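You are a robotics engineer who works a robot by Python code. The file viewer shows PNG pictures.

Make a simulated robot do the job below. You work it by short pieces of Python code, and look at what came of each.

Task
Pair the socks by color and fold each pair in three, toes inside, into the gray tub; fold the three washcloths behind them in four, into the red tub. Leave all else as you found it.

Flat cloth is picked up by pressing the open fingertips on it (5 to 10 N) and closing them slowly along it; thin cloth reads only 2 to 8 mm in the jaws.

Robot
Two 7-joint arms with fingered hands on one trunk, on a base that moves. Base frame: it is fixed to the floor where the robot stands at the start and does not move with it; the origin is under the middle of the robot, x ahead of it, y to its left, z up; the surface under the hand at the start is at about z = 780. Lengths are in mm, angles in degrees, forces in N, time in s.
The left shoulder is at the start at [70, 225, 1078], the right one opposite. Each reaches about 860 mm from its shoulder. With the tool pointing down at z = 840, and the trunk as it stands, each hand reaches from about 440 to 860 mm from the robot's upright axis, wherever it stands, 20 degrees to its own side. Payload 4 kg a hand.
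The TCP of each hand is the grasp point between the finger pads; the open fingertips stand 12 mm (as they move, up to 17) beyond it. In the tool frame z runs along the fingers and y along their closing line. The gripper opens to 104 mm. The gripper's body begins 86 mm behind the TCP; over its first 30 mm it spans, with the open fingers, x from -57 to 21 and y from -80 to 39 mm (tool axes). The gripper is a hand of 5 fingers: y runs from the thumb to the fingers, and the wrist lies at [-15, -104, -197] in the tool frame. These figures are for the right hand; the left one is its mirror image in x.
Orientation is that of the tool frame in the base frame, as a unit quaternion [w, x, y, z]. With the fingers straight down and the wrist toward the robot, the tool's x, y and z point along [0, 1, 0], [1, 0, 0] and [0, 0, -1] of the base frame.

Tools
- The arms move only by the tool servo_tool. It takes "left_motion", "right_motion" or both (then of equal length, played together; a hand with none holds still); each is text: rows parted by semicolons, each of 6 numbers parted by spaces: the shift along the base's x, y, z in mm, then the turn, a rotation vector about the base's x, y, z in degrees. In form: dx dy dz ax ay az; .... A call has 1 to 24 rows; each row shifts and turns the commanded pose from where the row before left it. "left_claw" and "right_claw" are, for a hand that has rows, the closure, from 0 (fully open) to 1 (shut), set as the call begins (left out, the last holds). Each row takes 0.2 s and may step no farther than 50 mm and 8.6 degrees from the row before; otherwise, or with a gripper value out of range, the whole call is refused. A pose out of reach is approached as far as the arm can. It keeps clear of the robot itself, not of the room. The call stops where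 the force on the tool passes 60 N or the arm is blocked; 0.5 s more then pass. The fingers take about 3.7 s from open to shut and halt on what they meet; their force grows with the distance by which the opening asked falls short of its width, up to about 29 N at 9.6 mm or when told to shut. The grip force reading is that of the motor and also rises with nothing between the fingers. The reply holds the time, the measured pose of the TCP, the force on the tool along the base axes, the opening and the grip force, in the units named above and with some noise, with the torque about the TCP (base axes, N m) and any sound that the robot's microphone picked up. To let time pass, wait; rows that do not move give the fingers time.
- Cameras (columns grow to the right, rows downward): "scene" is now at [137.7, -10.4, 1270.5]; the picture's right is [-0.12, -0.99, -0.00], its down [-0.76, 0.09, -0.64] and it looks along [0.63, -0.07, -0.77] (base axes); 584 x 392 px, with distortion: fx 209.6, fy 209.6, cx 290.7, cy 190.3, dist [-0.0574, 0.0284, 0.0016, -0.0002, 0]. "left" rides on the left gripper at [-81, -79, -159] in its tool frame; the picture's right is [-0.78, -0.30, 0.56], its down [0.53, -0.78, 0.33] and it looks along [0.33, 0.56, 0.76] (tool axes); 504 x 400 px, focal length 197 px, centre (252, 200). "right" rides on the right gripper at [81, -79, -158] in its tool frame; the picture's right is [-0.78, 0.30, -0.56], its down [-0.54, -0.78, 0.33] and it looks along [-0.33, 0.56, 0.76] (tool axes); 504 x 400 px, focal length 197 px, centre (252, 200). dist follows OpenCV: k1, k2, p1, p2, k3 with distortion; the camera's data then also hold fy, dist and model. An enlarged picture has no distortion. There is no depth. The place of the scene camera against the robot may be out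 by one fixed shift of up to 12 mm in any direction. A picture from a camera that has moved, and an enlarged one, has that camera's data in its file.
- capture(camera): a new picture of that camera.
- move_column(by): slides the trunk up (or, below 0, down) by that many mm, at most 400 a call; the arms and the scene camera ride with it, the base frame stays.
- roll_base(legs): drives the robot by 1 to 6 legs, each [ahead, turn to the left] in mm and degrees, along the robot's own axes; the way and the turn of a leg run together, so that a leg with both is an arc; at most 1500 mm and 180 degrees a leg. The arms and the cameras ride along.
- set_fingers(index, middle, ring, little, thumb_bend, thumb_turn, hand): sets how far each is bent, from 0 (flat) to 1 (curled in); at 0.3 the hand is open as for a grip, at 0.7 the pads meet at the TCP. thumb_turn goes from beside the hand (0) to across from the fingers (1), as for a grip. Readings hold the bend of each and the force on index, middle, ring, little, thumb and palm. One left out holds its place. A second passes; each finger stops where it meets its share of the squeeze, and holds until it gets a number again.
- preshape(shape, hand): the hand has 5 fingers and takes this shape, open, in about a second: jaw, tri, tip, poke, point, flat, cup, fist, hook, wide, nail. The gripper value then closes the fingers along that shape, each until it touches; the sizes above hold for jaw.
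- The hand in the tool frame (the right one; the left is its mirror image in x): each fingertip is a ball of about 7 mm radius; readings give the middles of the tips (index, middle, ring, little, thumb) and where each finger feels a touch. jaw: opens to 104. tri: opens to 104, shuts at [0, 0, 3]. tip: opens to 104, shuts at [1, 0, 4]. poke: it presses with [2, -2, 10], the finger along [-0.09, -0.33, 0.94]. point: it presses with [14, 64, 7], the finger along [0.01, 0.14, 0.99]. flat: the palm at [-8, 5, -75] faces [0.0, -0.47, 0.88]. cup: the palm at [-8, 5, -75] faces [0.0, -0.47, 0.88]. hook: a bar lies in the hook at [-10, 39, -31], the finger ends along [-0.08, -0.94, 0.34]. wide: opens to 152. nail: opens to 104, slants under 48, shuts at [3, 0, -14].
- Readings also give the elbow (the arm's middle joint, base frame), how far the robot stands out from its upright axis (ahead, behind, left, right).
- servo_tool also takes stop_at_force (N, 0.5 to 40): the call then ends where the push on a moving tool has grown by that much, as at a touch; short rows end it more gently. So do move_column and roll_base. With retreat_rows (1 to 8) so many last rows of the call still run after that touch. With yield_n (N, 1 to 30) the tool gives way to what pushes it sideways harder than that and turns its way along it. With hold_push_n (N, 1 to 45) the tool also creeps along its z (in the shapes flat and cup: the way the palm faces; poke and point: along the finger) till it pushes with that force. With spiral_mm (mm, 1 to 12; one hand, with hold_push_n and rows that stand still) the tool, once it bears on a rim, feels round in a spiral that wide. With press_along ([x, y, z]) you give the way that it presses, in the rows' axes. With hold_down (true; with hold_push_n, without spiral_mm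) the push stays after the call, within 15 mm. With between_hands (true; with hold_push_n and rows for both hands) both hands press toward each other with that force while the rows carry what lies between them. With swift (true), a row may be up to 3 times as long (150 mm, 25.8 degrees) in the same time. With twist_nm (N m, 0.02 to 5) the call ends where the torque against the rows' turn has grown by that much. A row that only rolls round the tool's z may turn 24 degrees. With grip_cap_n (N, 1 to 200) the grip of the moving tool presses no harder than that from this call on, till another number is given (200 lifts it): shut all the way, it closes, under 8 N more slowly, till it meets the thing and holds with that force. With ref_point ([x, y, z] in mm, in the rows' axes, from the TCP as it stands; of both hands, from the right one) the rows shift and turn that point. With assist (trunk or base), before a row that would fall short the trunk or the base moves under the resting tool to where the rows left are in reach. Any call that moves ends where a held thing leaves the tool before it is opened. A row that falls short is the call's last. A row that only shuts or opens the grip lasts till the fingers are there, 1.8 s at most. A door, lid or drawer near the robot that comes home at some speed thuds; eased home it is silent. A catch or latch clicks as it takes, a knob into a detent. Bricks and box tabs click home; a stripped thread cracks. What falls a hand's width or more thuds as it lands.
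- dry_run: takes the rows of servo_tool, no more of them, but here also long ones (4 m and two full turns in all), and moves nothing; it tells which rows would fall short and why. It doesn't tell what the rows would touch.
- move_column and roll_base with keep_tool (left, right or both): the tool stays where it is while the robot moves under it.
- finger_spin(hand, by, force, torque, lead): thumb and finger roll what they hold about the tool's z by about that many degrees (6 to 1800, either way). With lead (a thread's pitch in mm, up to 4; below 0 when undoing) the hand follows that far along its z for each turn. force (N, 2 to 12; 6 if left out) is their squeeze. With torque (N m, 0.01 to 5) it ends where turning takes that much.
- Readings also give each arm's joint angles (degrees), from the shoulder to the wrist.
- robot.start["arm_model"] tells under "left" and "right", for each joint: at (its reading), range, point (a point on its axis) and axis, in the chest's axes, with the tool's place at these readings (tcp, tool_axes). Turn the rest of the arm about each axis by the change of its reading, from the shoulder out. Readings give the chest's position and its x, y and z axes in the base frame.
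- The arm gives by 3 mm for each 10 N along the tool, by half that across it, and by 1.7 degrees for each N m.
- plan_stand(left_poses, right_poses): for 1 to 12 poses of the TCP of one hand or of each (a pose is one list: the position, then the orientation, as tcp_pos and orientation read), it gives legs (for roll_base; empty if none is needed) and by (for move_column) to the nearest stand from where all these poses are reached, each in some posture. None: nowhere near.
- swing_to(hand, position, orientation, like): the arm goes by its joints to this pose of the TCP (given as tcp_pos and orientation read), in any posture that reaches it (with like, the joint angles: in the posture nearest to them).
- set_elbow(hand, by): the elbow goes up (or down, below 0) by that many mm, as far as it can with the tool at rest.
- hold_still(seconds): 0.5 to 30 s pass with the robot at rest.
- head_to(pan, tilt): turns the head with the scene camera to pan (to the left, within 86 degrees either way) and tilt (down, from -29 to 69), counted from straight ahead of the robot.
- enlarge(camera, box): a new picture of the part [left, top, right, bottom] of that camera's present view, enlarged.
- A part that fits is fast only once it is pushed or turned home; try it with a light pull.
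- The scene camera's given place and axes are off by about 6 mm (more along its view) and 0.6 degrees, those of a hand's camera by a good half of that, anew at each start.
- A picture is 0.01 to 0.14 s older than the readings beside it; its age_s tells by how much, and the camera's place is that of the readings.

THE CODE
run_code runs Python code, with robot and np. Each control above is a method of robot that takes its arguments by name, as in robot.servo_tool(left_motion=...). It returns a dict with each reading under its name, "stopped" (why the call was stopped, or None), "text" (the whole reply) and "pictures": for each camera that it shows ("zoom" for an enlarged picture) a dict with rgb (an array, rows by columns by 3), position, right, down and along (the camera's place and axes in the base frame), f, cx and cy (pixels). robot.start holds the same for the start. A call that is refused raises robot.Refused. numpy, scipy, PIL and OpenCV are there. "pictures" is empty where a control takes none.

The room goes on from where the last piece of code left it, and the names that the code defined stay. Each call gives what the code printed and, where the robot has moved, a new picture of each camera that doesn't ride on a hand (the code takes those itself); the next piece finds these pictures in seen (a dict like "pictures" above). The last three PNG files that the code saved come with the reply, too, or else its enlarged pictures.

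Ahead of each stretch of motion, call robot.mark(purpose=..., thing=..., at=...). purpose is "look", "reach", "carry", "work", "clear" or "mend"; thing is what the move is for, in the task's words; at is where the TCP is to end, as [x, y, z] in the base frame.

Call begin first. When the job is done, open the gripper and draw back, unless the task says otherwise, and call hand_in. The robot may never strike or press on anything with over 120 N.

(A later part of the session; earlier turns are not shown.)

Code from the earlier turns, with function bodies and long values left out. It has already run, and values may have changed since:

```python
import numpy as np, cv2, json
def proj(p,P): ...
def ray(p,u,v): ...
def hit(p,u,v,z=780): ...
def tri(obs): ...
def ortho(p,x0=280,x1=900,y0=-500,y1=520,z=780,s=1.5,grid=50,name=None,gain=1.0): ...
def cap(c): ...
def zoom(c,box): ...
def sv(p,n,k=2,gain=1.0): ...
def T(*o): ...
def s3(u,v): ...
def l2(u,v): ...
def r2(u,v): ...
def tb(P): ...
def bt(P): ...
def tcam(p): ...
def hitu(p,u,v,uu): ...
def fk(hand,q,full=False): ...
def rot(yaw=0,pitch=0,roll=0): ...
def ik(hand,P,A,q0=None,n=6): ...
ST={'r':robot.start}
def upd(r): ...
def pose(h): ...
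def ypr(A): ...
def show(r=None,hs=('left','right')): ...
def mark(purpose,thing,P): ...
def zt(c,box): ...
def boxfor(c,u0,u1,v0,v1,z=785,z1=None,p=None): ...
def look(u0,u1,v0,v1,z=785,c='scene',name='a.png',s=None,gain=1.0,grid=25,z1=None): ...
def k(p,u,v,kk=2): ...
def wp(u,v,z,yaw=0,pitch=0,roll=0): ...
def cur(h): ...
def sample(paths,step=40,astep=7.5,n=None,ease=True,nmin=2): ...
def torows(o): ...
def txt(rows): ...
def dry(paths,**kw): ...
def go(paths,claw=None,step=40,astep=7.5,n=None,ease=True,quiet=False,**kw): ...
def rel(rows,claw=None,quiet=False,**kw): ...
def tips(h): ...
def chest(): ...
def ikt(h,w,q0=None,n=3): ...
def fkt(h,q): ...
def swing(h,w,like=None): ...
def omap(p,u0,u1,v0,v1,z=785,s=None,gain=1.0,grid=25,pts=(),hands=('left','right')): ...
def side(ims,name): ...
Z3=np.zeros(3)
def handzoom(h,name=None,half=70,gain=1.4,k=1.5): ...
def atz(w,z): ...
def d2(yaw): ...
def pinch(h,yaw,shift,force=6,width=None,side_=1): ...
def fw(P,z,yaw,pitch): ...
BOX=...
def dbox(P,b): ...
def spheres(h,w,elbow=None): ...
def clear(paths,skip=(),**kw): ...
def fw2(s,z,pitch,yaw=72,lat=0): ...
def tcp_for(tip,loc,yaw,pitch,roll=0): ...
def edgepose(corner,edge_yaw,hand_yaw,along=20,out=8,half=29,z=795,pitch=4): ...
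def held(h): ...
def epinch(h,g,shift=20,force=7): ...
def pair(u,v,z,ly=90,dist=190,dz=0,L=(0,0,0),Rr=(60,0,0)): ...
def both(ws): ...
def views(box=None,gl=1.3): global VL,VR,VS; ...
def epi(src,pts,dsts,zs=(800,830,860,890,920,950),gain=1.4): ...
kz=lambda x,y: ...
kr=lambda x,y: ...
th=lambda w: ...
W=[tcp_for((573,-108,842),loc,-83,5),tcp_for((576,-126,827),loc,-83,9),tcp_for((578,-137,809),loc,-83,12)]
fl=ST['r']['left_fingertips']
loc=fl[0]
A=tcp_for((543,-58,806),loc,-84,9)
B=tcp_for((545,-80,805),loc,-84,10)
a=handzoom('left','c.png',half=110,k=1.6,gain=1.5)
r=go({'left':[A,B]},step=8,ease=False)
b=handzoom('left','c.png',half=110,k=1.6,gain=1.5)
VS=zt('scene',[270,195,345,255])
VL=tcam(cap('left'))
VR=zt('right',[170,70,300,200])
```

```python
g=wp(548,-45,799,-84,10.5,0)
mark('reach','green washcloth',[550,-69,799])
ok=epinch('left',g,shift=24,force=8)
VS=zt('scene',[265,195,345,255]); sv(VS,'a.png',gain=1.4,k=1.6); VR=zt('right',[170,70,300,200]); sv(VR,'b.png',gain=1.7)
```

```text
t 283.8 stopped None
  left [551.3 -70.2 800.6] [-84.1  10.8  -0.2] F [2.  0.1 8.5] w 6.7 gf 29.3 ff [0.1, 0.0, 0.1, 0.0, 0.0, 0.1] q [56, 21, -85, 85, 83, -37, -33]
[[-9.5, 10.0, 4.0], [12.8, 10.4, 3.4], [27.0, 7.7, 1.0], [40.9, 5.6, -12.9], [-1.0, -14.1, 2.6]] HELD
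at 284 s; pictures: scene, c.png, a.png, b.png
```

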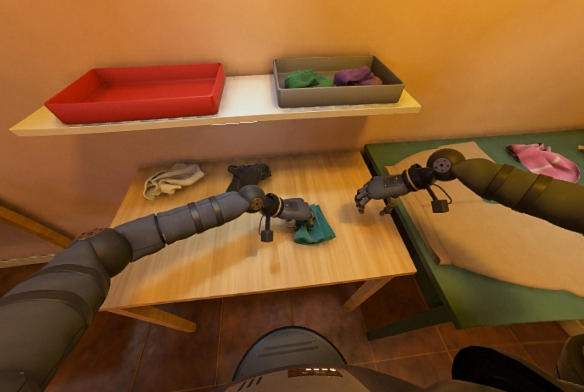

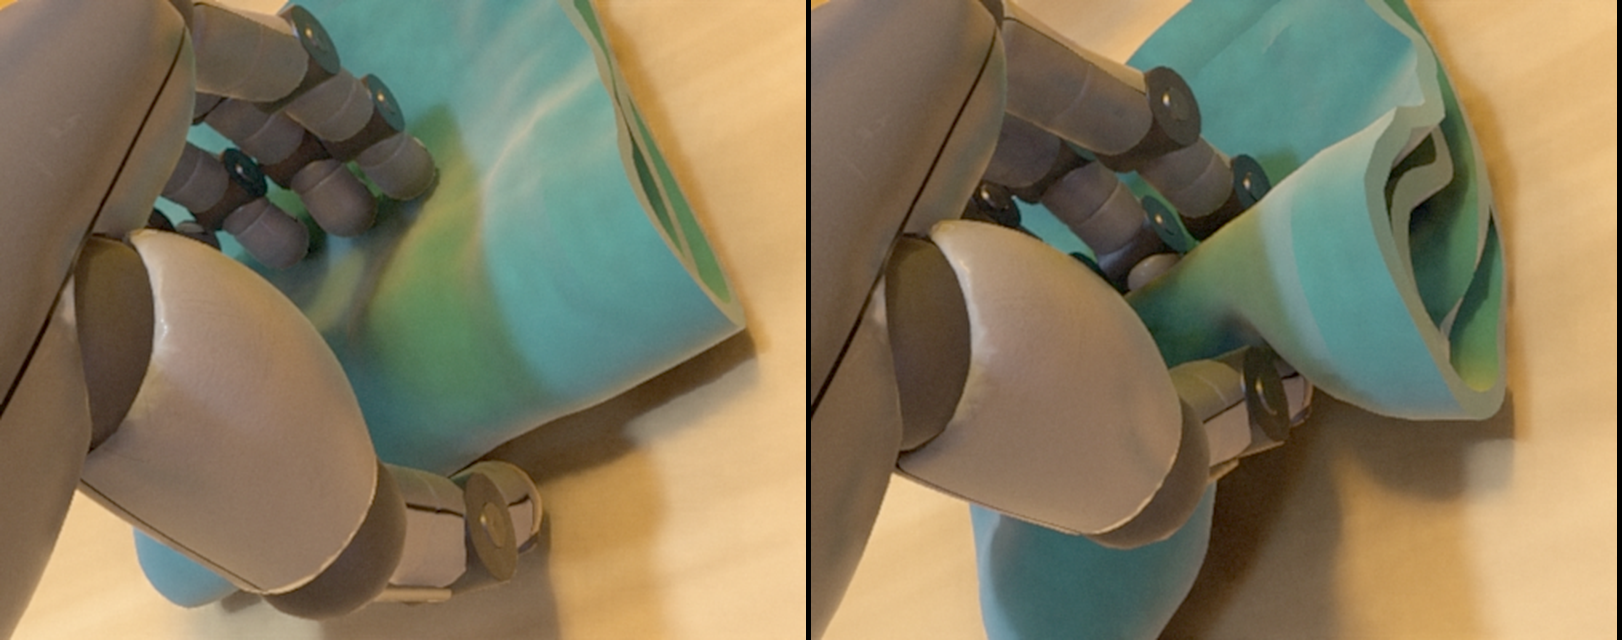

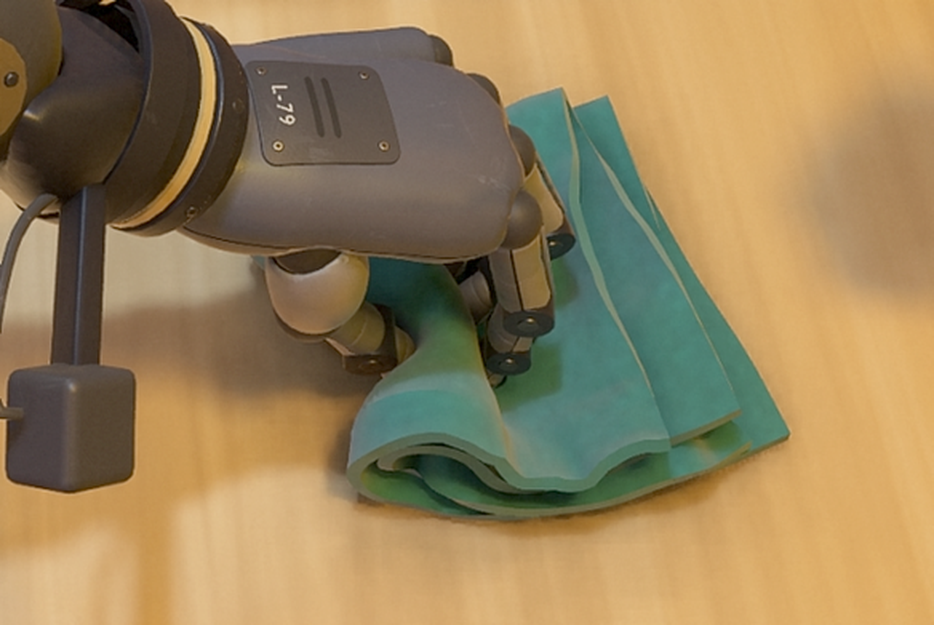

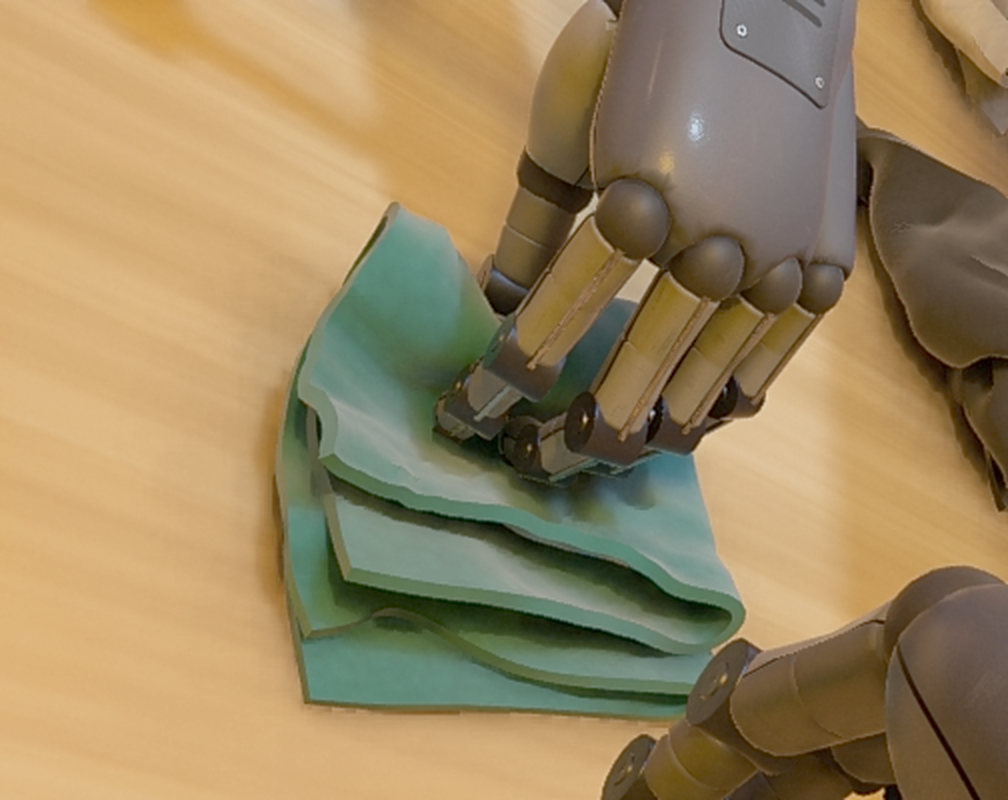

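```python
TS=zt('scene',[30,40,240,140]); sv(TS,'a.png',gain=1.5)
side([omap(TS,660,940,90,530,1185,gain=1.5,s=2.2,hands=()),omap(TS,660,940,90,530,1137,gain=1.5,s=2.2,hands=())],'b.png'); print(BOX)
```

```text
{'shelf': ([688, -405, 1108], [960, 600, 1136]), 'gray': ([706, -345, 1130], [920, -20, 1188]), 'red': ([696, 122, 1130], [910, 492, 1188]), 'wall': ([935, -2000, 0], [1200, 2000, 3000]), 'table': ([378, -398, 740], [940, 592, 780])}
at 284 s; pictures: a.png, b.png
```

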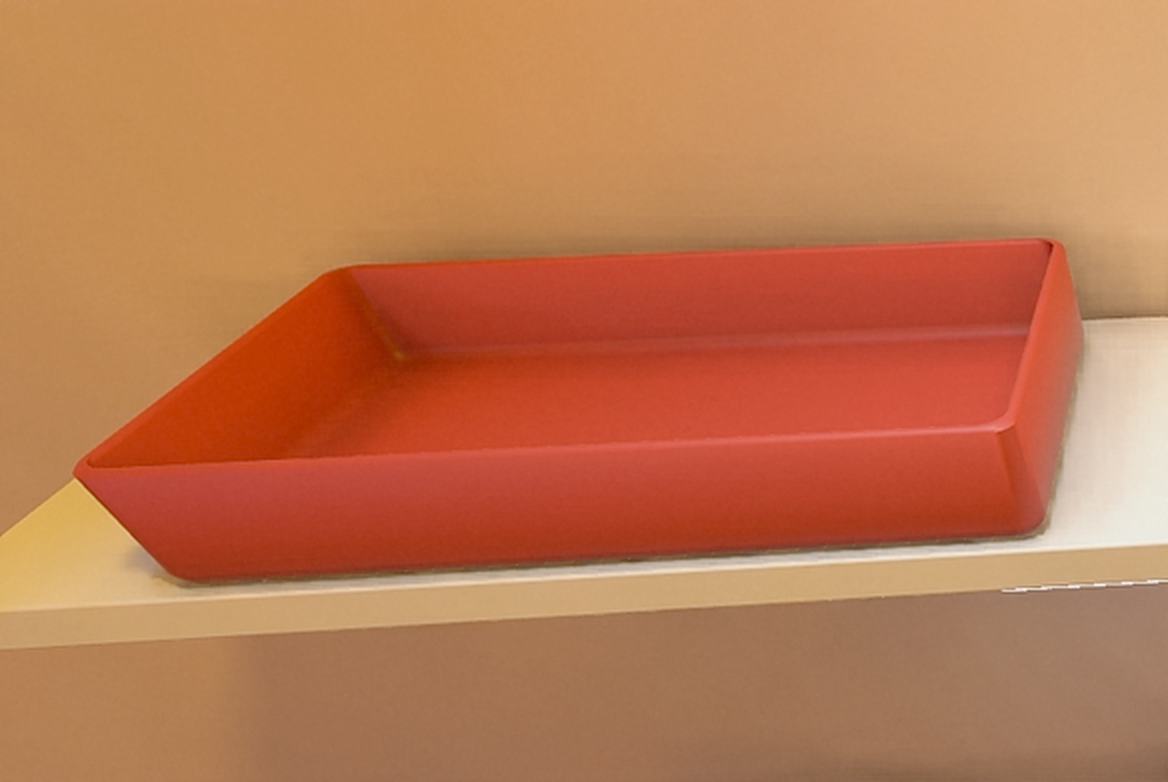

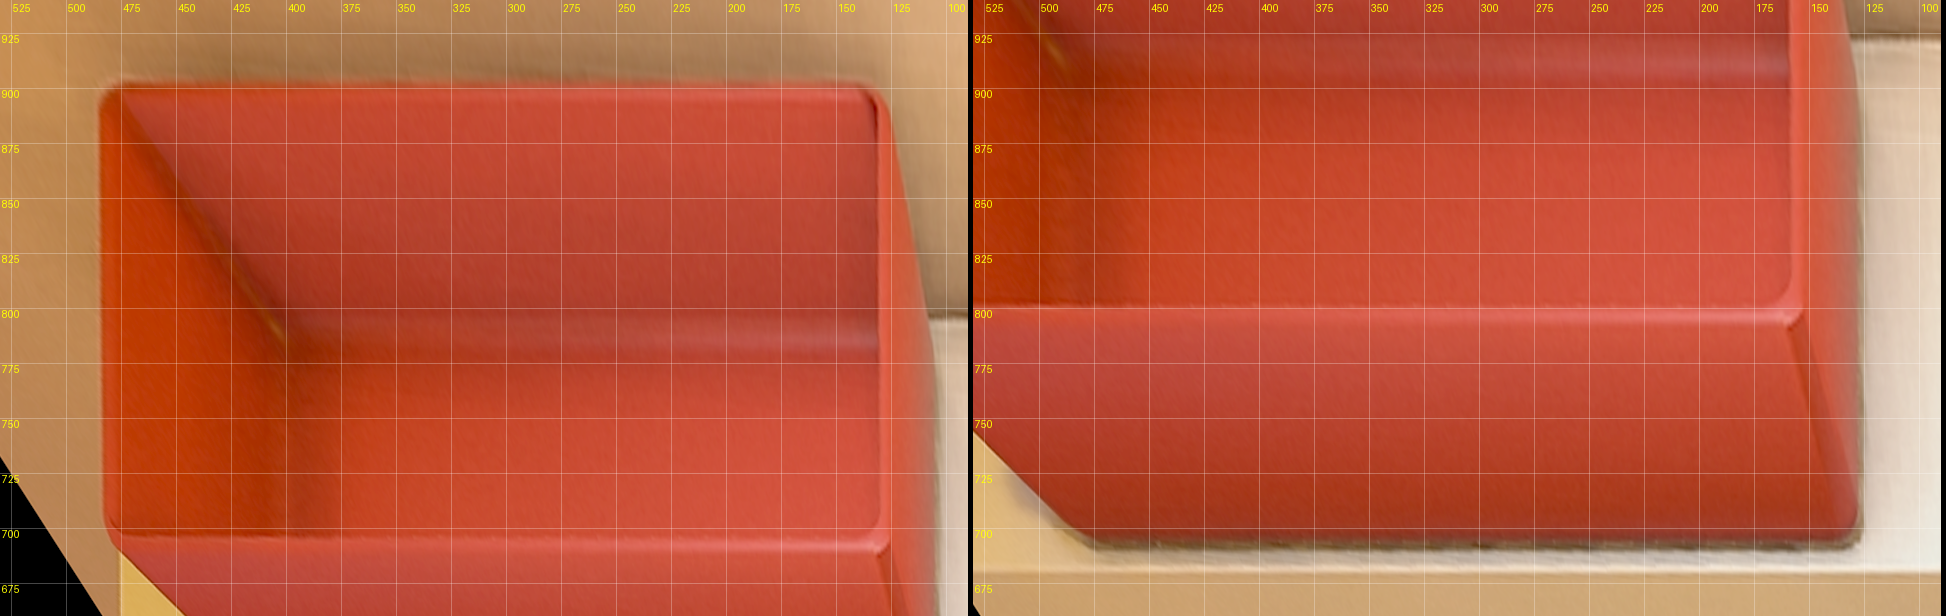

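```python
P={'left':[wp(548,-62,850,-82,12,0),wp(520,20,990,-58,15,0),wp(505,130,1150,-28,22,0),wp(560,200,1290,-5,28,0),wp(660,212,1305,0,30,0)]}
clear(P); r=robot.dry_run(**{h+'_motion':txt(torows(x)) for h,x in sample(P,42,7.5,None,True).items()}); print(r['text'][:200])
if 'every row is in reach' in r['text']:
    mark('carry','green washcloth',[770,212,1160])
    r=go(P,step=36); views([60,0,300,160])
```

```text
left {'table': (46, 0)}
left hand would fall short: row 10, 11 (row 10: joint 4 at its end (1 is at the shoulder); short by 10.0 mm and 2.0 degrees; another posture of the arm reaches the last pose; with assist the robot loo
at 284 s; pictures: scene
```

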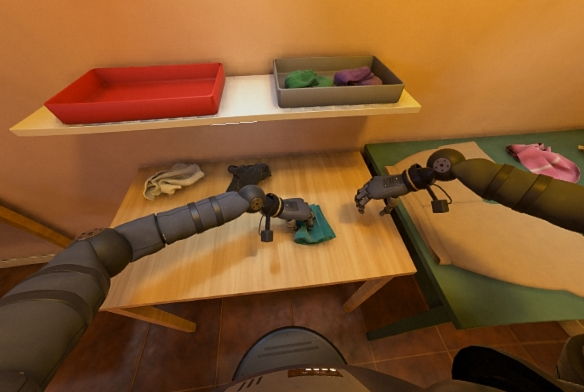

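```python
def tryp(P,step=40,astep=7.5,cl=True):
    if cl: clear(P)
    o=sample(P,step,astep,None,True); n=len(next(iter(o.values())))
    if n>24:
        idx=np.unique(np.round(np.linspace(0,n-1,25)).astype(int)); o={h:x[idx] for h,x in o.items()}
    r=robot.dry_run(**{h+'_motion':txt(torows(x)) for h,x in o.items()}); ok='every row is in reach' in r['text']
    print(n,'ok' if ok else r['text'][:420]); return ok
P={'left':[wp(548,-62,850,-82,12,0),wp(545,10,990,-62,12,0),wp(560,100,1150,-38,14,0),wp(580,180,1285,-12,22,0),wp(660,212,1305,0,28,0)]}
if tryp(P):
    mark('carry','green washcloth',[770,212,1160])
    r=go(P,step=36); views([60,0,300,160])
```

```text
left {'table': (46, 0)}
18 ok
t 288.1 stopped None
  left [ 659.7  213.4 1301. ] [ 0.  27.5  0.1] F [-1.3  0.7  1.1] w 2.6 gf 29.4 ff [0.0, 0.0, 0.0, 0.1, 0.0, 0.0] q [100, 48, -60, 112, 53, -89, 54]
at 288 s; pictures: scene, a.png, b.png, c.png
```

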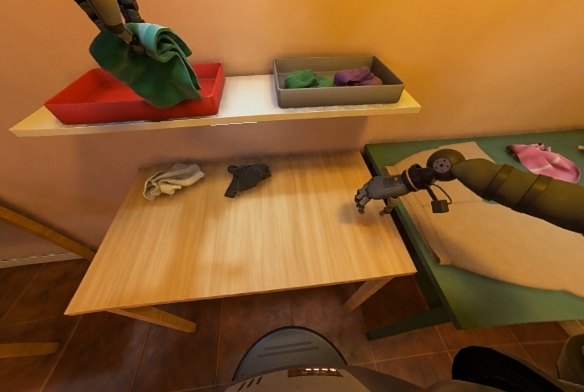

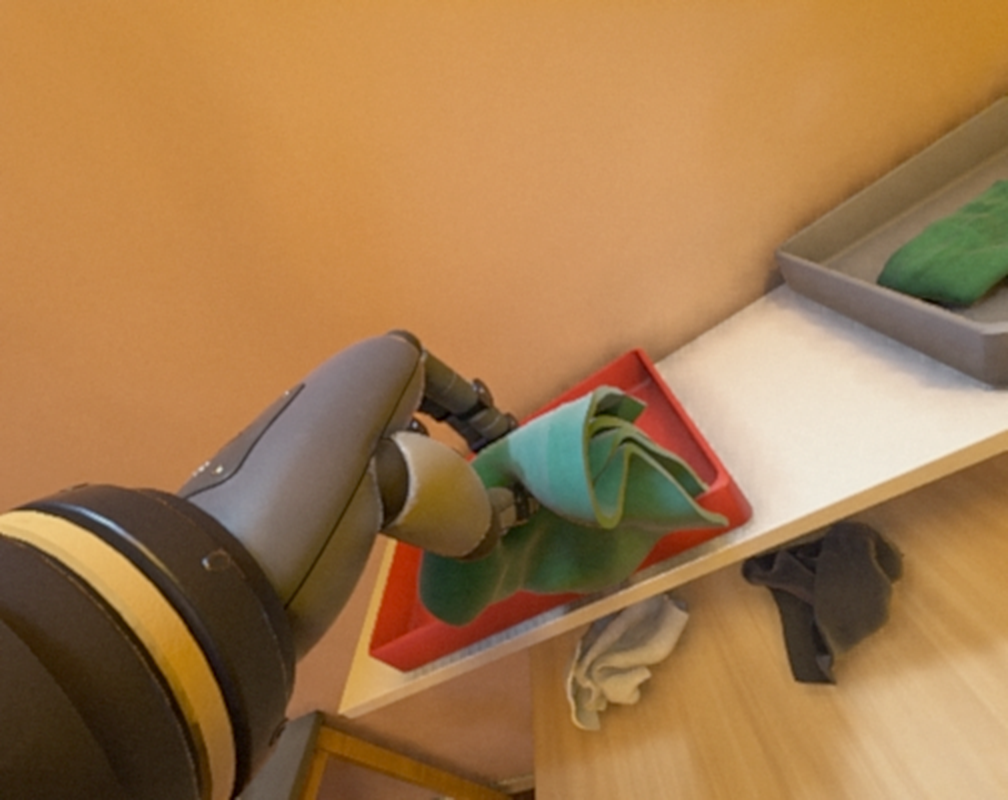

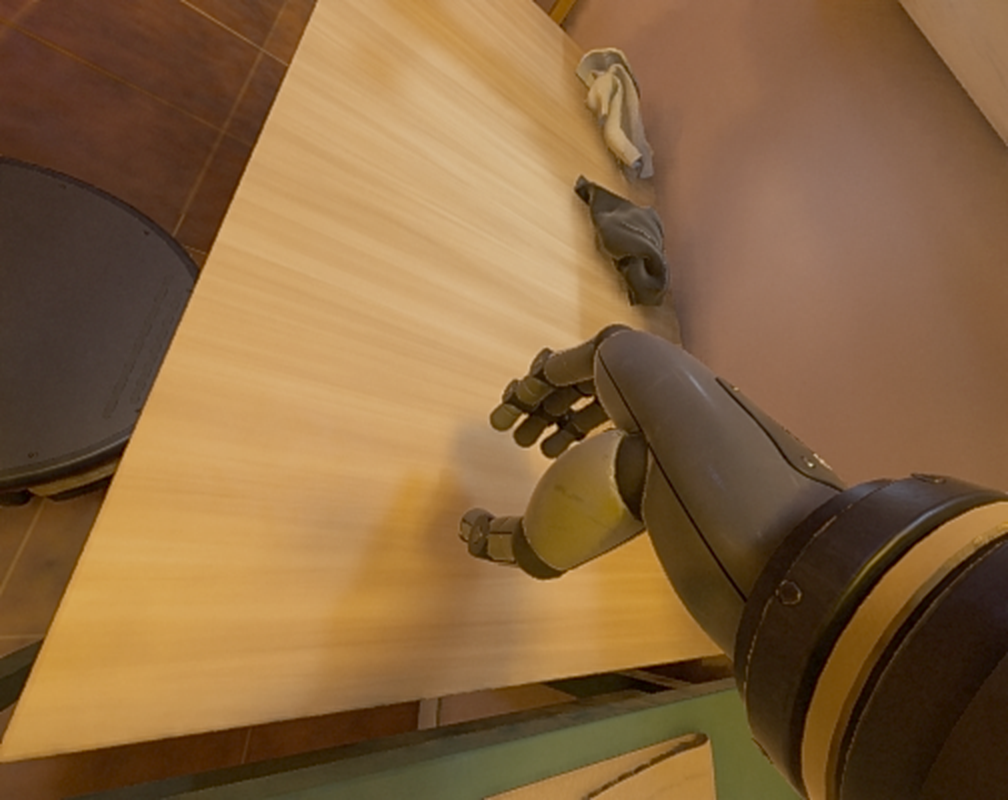

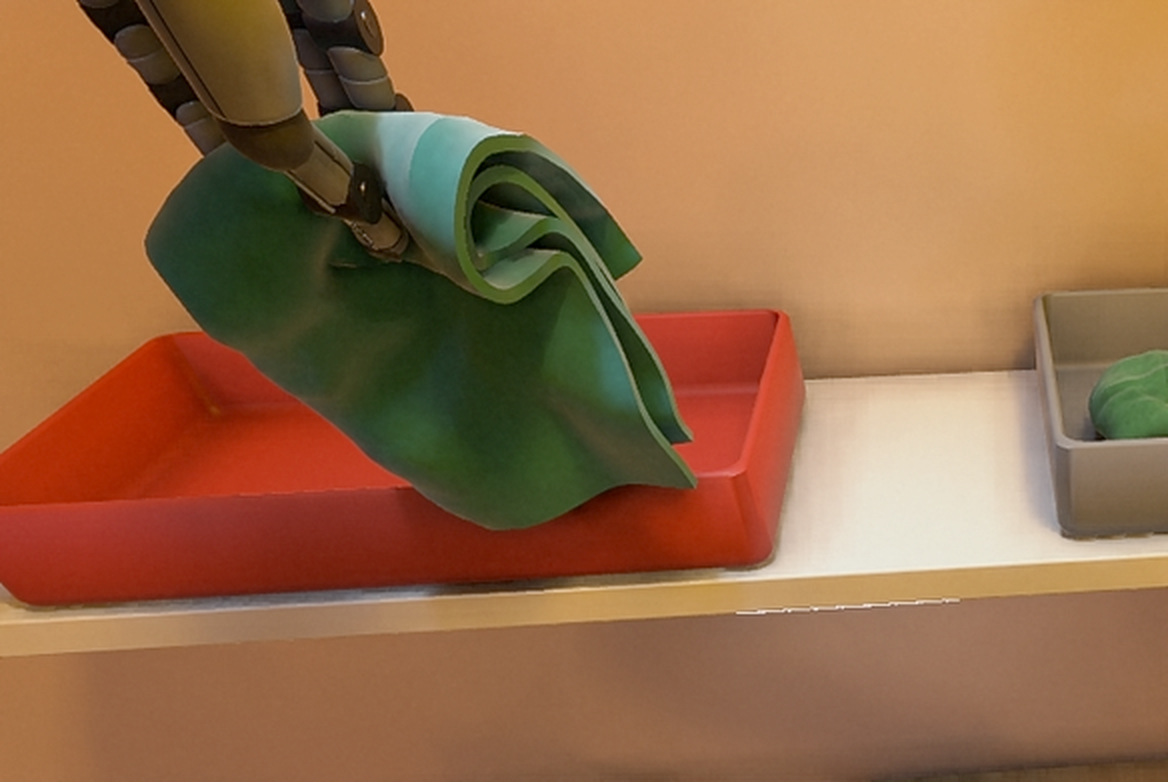

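```python
T(k(VS,696,488),k(VL,727,524)); T(k(VS,692,441),k(VL,708,491)); T(k(VS,641,259),k(VL,643,405)); T(k(VS,505,302),k(VL,608,527)); T(k(VS,147,242),k(VL,455,624))
epi(VS,[(500,528),(410,483),(620,487),(240,352)],[(VL,'a.png')],zs=(1180,1200,1220,1240,1260))
```

```text
[ 664.  144. 1191.] [array([-2.7,  1.3]), array([ 1.4, -1.9])]
[ 677.  143. 1206.] [array([-2.5,  1.3]), array([ 1.2, -1.8])]
[ 692.  144. 1270.] [array([-2.8,  2. ]), array([ 1.2, -2.3])]
[ 624.  176. 1279.] [array([-6.9,  0.9]), array([ 4. , -3.7])]
[ 591.  245. 1306.] [array([16.6,  5.2]), array([-9.3,  4.4])]
at 288 s; pictures: a.png
```

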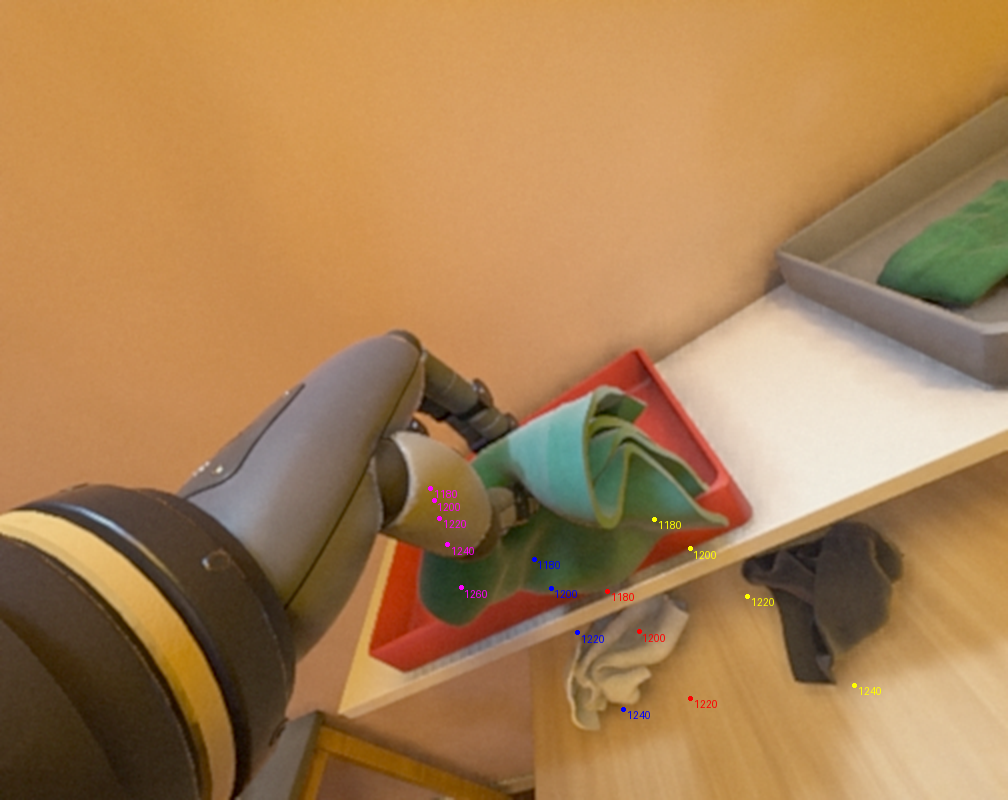

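```python
P1={'left':[wp(690,217,1326,0,28,0),wp(800,221,1322,0,30,0),wp(868,222,1290,0,32,0),wp(868,222,1262,0,32,0)]}
P2={'left':[wp(855,222,1240,0,30,0),wp(830,222,1210,0,24,0),wp(797,222,1180,0,15,0),wp(772,222,1162,0,7,0)]}
if tryp({'left':P1['left']+P2['left']},cl=False):
    mark('carry','green washcloth',[772,222,1162])
    r=go(P1,step=30); a=sv(zt('scene',[100,20,240,130]),'a.png',gain=1.4,k=1.5); a2=sv(tcam(cap('left')),'b.png',gain=1.3,k=1.6); side([a,a2],'a.png')
```

```text
13 ok
t 291.5 stopped None
  left [ 868.2  222.1 1261.5] [ 0.1 32.  -0.3] F [-1.4  0.   1.1] w 2.2 gf 29.2 ff [0.1, 0.0, 0.0, 0.0, 0.0, 0.0] q [94, 31, -66, 69, 43, -58, 40]
at 292 s; pictures: scene, b.png, a.png
```

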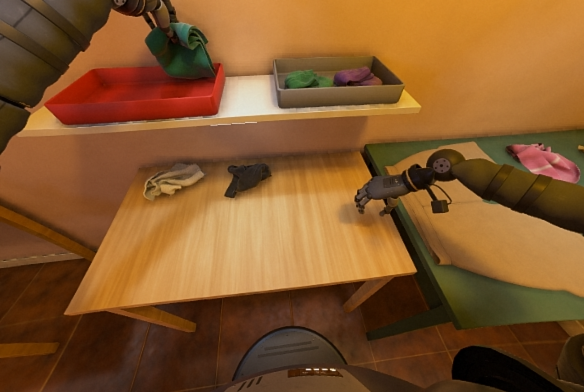

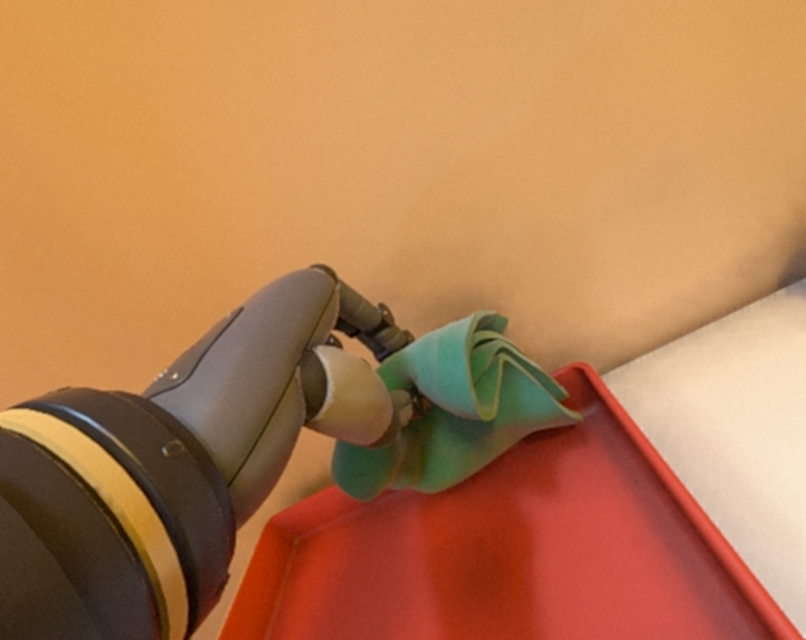

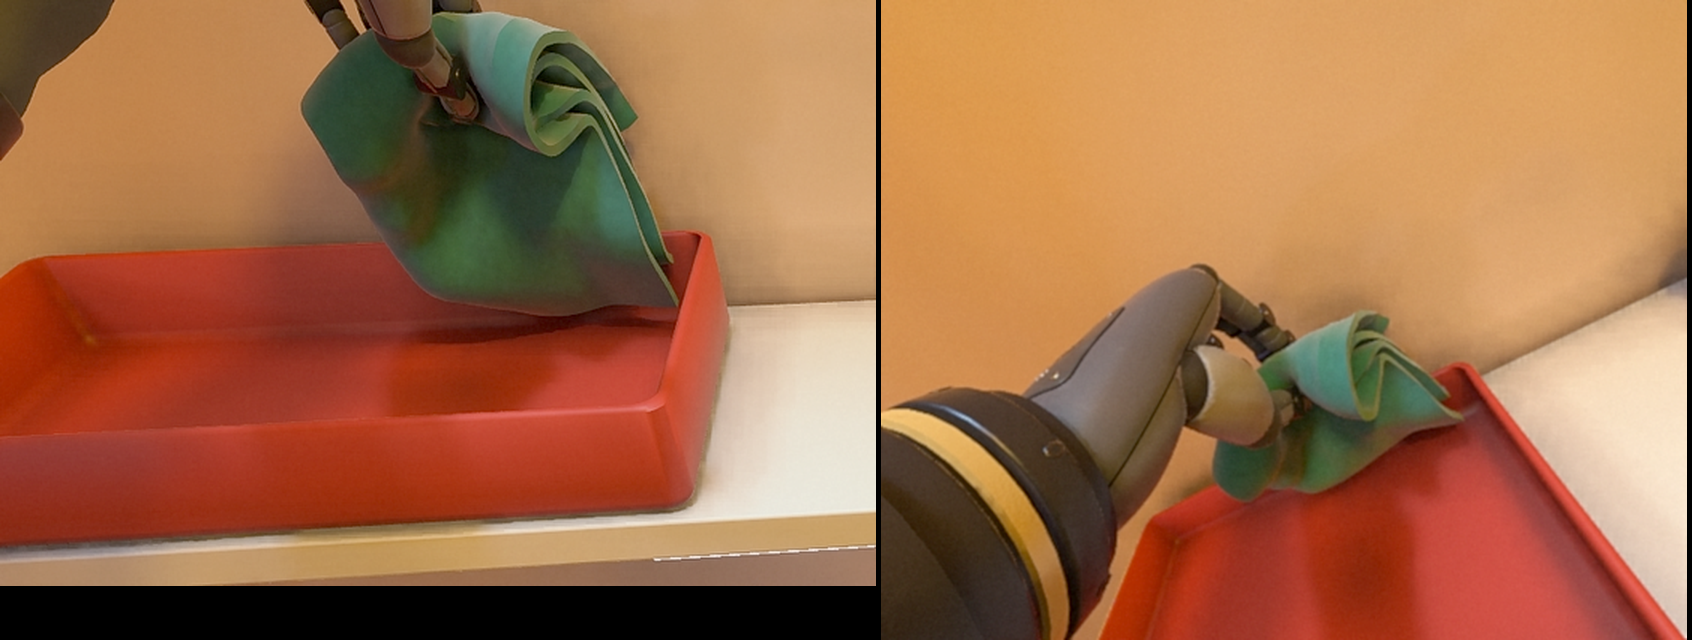

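```python
P2={'left':[wp(860,222,1242,0,30,0),wp(832,222,1210,0,24,0),wp(798,222,1181,0,15,0),wp(772,222,1163,0,7,0)]}
r=go(P2,step=16)
VS=zt('scene',[100,20,240,130]); VL=tcam(cap('left'))
sv(VS,'a.png',gain=1.4,k=1.6); sv(VL,'b.png',gain=1.3); omap(VL,680,920,110,330,1145,gain=1.3,s=3,hands=('left',)).save('c.png')
```

```text
t 294.5 stopped None
  left [ 771.6  221.5 1163.2] [-0.   7.2  0.2] F [1.  0.6 2.3] w 1.9 gf 28.7 ff [0.0, 0.0, 0.0, 0.1, 0.0, 0.0] q [90, 36, -67, 81, 57, -80, 40]
at 295 s; pictures: scene, a.png, b.png, c.png
```

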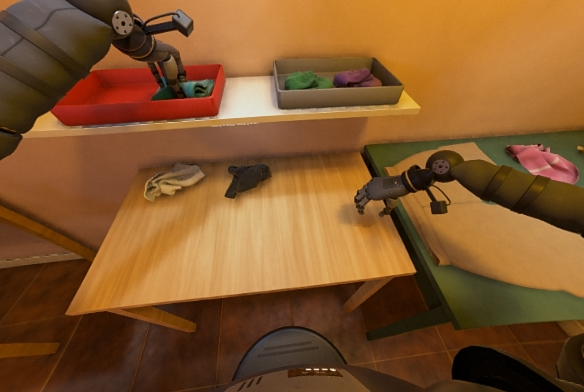

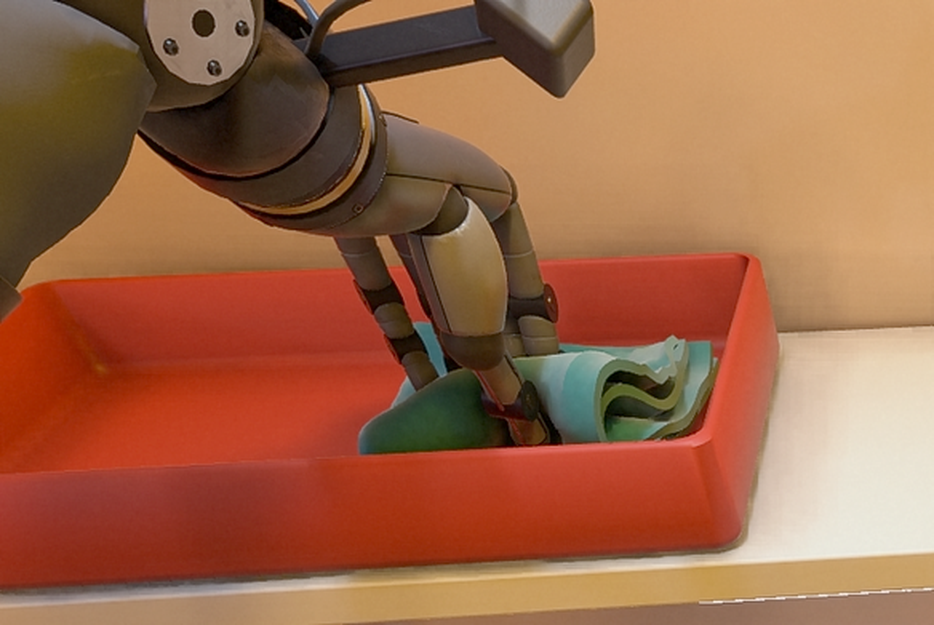

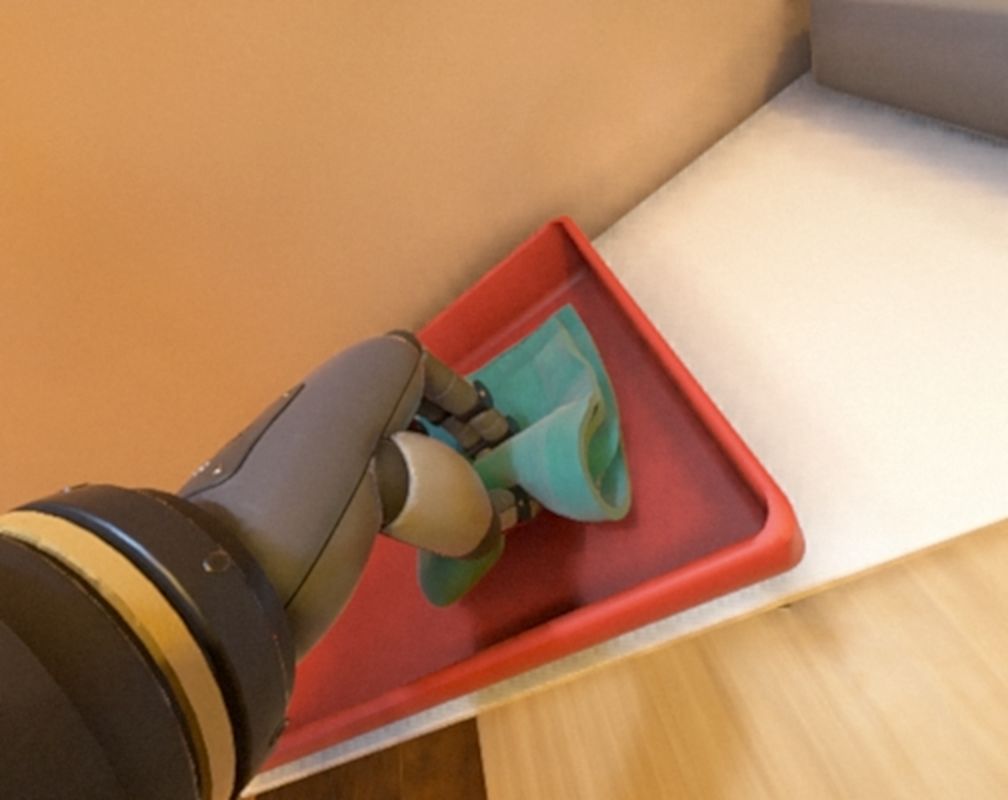

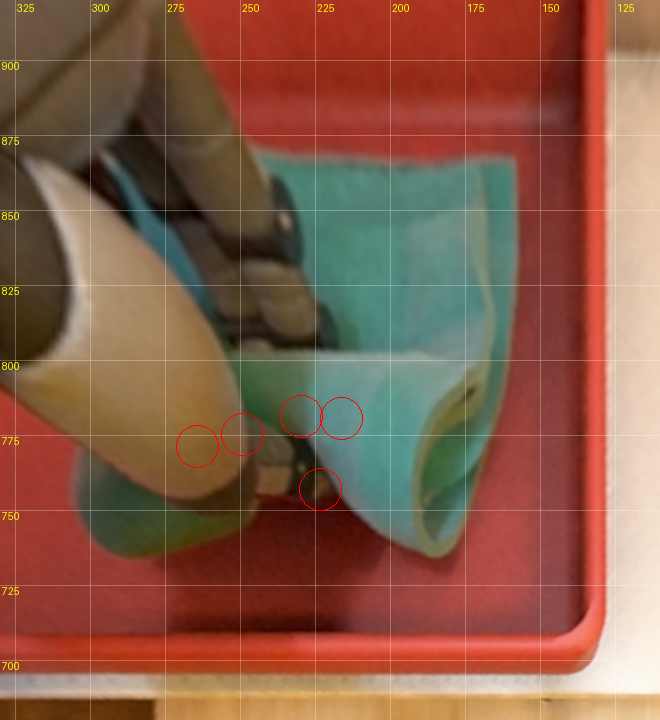

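```python
r=go({'left':[wp(780,213,1159,0,7,0)]},n=2,quiet=True)
mark('clear','green washcloth',[775,213,1215])
r=rel({'left':[np.array([1.5,0,0])]*7},claw={'left':0.55},quiet=True); print(r['left_grip_width'],tb(r['left_ft_force']))
r=go({'left':[wp(786,213,1185,0,7,0),wp(778,213,1218,0,7,0)]},step=16)
VS=zt('scene',[120,30,240,130]); VL=tcam(cap('left'))
sv(VS,'a.png',gain=1.4,k=1.6); handzoom('left','b.png',half=100,k=1.8,gain=1.4); omap(VL,680,920,110,330,1150,gain=1.3,s=3,hands=('left',)).save('c.png')
```

```text
28.8 [ 1.13387431 -0.72410568  1.4       ]
t 299.1 stopped None
  left [ 778.   213.  1217.4] [0.1 6.9 0.2] F [-1.5  0.4  0.6] w 27.8 gf 0.7 ff [0.1, 0.0, 0.0, 0.0, 0.0, 0.1] q [97, 31, -64, 73, 59, -84, 36]
at 299 s; pictures: scene, a.png, b.png, c.png
```

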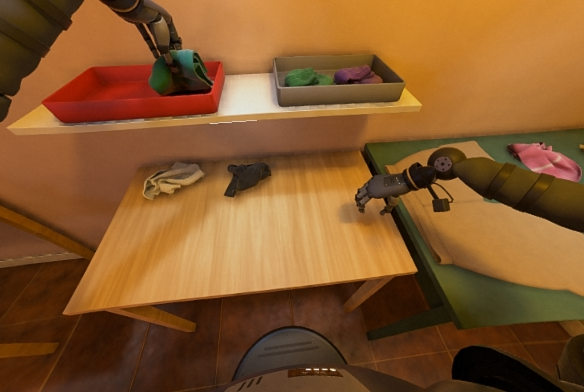

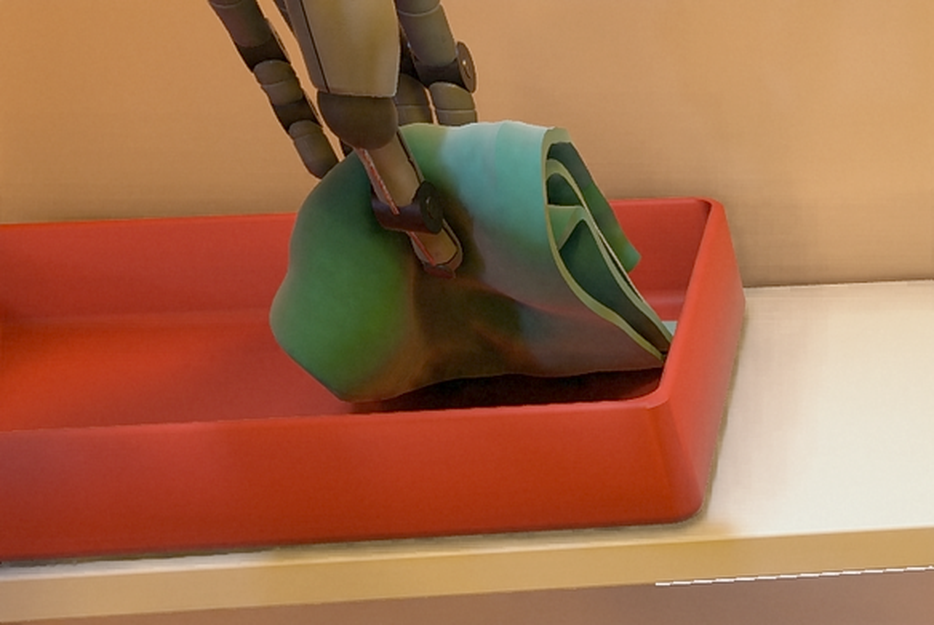

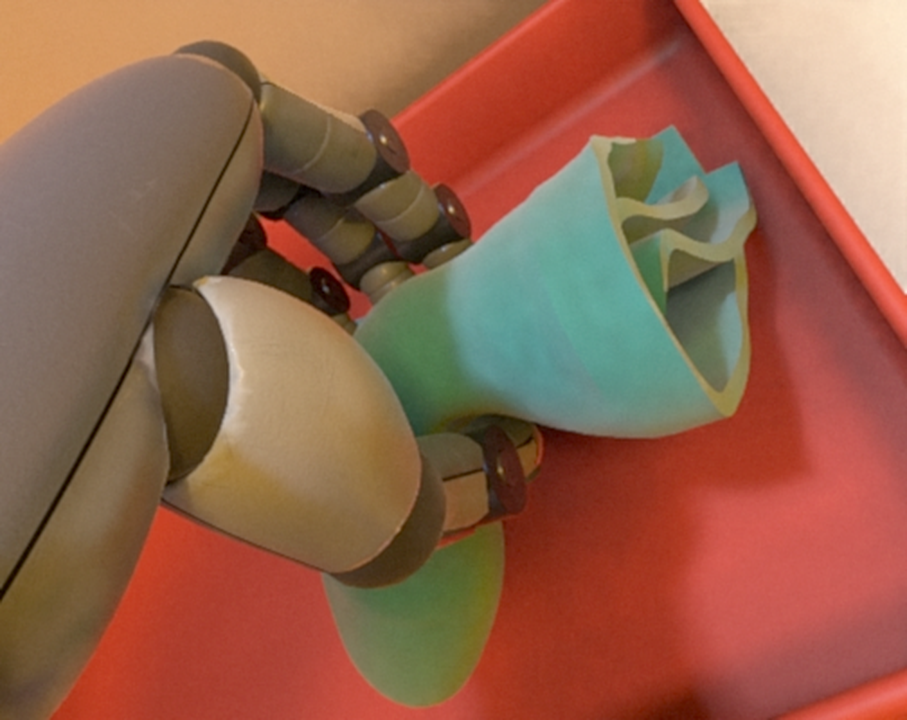

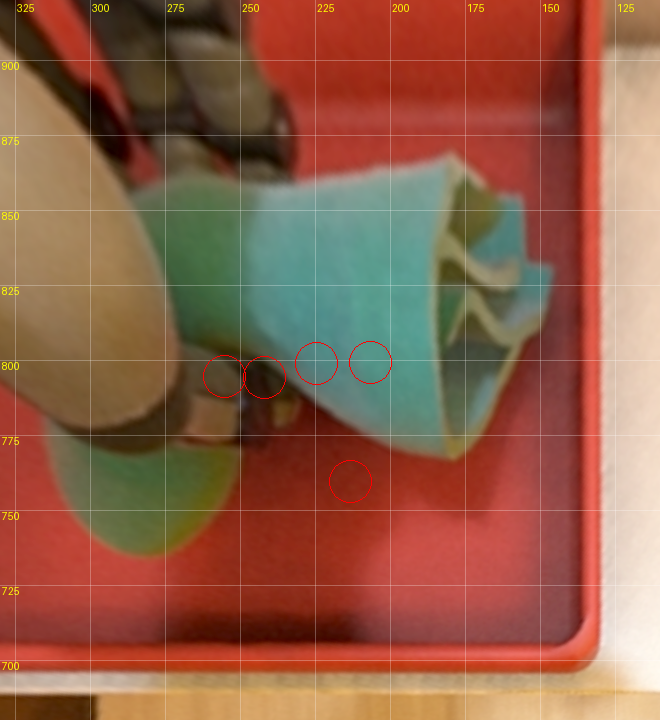

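```python
mark('mend','green washcloth',[778,213,1168])
r=go({'left':[wp(772,214,1192,0,9,0),wp(776,214,1169,0,9,0)]},step=12,quiet=True)
a=handzoom('left','b.png',half=100,k=1.6,gain=1.4)
r=rel({'left':[np.array([2.2,0,0.3])]*7+[Z3]*2},claw={'left':0.33}); print(r['text'][:600])
b=handzoom('left','b.png',half=100,k=1.6,gain=1.4); side([a,b],'b.png')
VS=zt('scene',[120,30,240,130]); sv(VS,'a.png',gain=1.4,k=1.6)
```

```text
t 303.1 stopped None
  left [ 791.8  213.7 1171. ] [-0.2  8.7 -0.4] F [-0.9 -0.8  0. ] w 67.2 gf 0.0 ff [0.0, 0.0, 0.1, 0.1, 0.0, 0.0] q [92, 33, -66, 76, 56, -78, 38]
clock: 303.1
left_tcp_pos: [820.1, -4.9, 1171.0]
left_orientation: [0.063, 0.795, 0.602, 0.043]
left_ft_force: [-1.1, -0.5, 0.0]
left_mean force: [-1.18, -0.42, 0.21]
left_wrist_torque: [-0.01, -0.15, 0.1]
left_grip_width: 67.2
left_grip_force: 0.0
left_shape: jaw
left_bend: [0.44, 0.43, 0.43, 0.44, 0.45, 0.99]
left_finger forces: [0.0, 0.0, 0.1, 0.1, 0.0, 0.0]
left_fingertips: [[-6.2, 40.6, 4.4], [11.4, 42.2, 2.6], [28.2, 43.1, 1.0], [41.4, 42.3, -11.3], [0.0, -42.9, 2.8]]
left_joint angles: [91.7, 33.0, -66.2, 75.6, 56.5, -78.0, 38.0]
left_elbow: [525.0, 273.0, 1224.0]
right_tcp_pos: [443.5,
at 303 s; pictures: scene, b.png, a.png
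```

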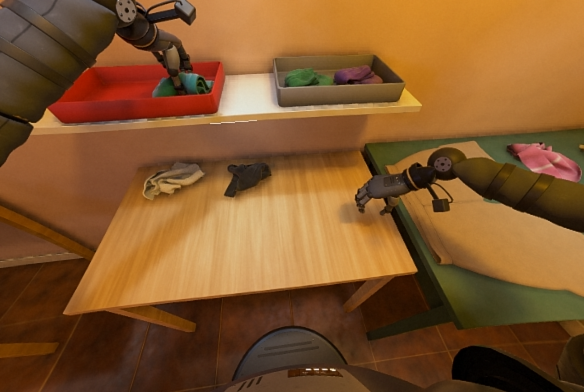

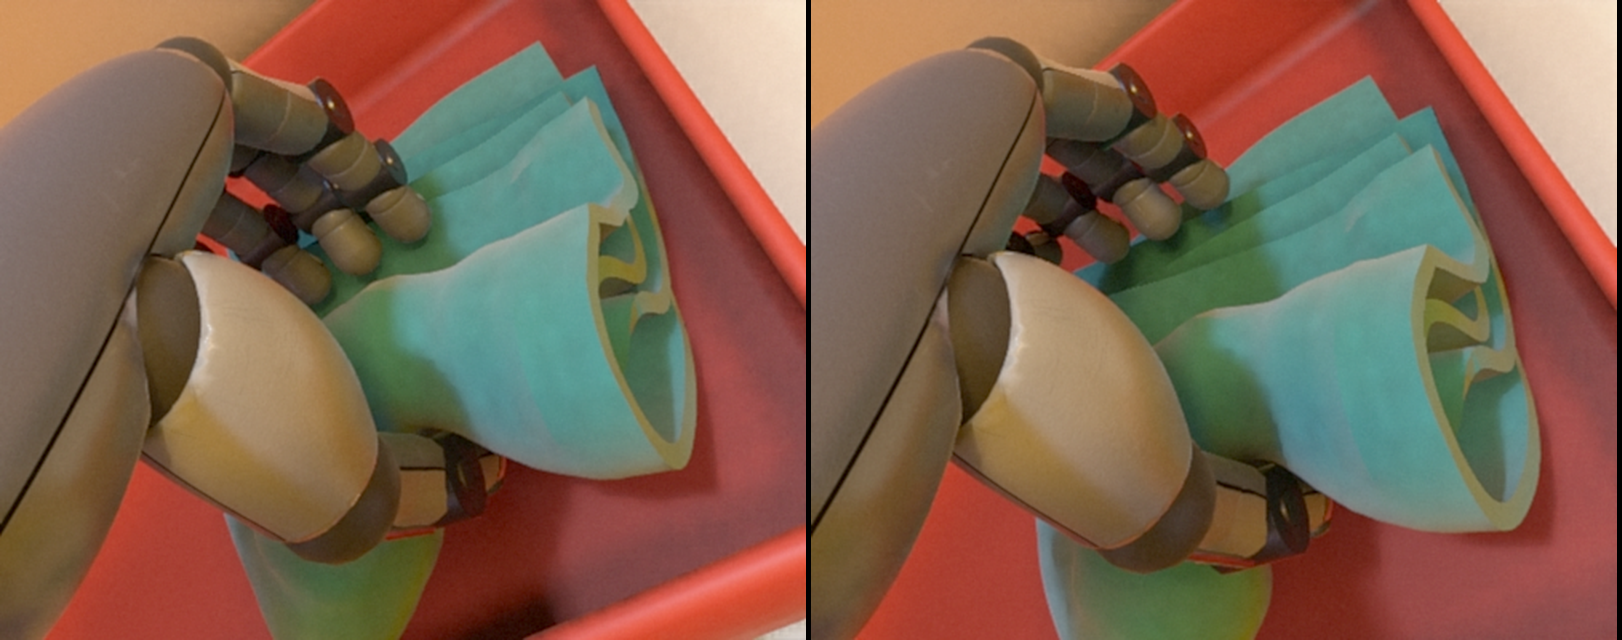

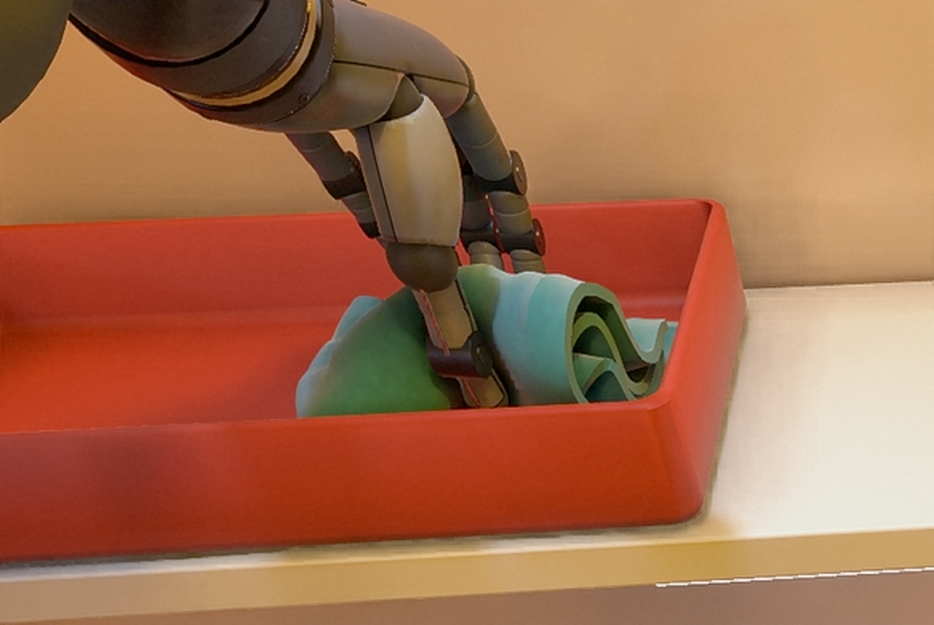

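```python
mark('clear','green washcloth',[775,213,1235])
r=go({'left':[wp(780,214,1177,0,9,0),wp(772,214,1198,0,9,0),wp(772,214,1235,0,9,0)]},step=14)
VS=zt('scene',[130,45,240,125]); VL=tcam(cap('left'))
sv(VS,'a.png',gain=1.4,k=1.6); handzoom('left','b.png',half=90,k=1.8,gain=1.4); omap(VL,680,920,110,330,1155,gain=1.3,s=3,hands=('left',)).save('c.png')
```

```text
t 304.9 stopped None
  left [ 771.5  213.8 1235.9] [0.1 8.8 0. ] F [-0.5  0.3  0.2] w 67.2 gf 0.0 ff [0.0, 0.0, 0.0, 0.0, 0.0, 0.1] q [98, 32, -64, 75, 59, -85, 37]
at 305 s; pictures: scene, a.png, b.png, c.png
```

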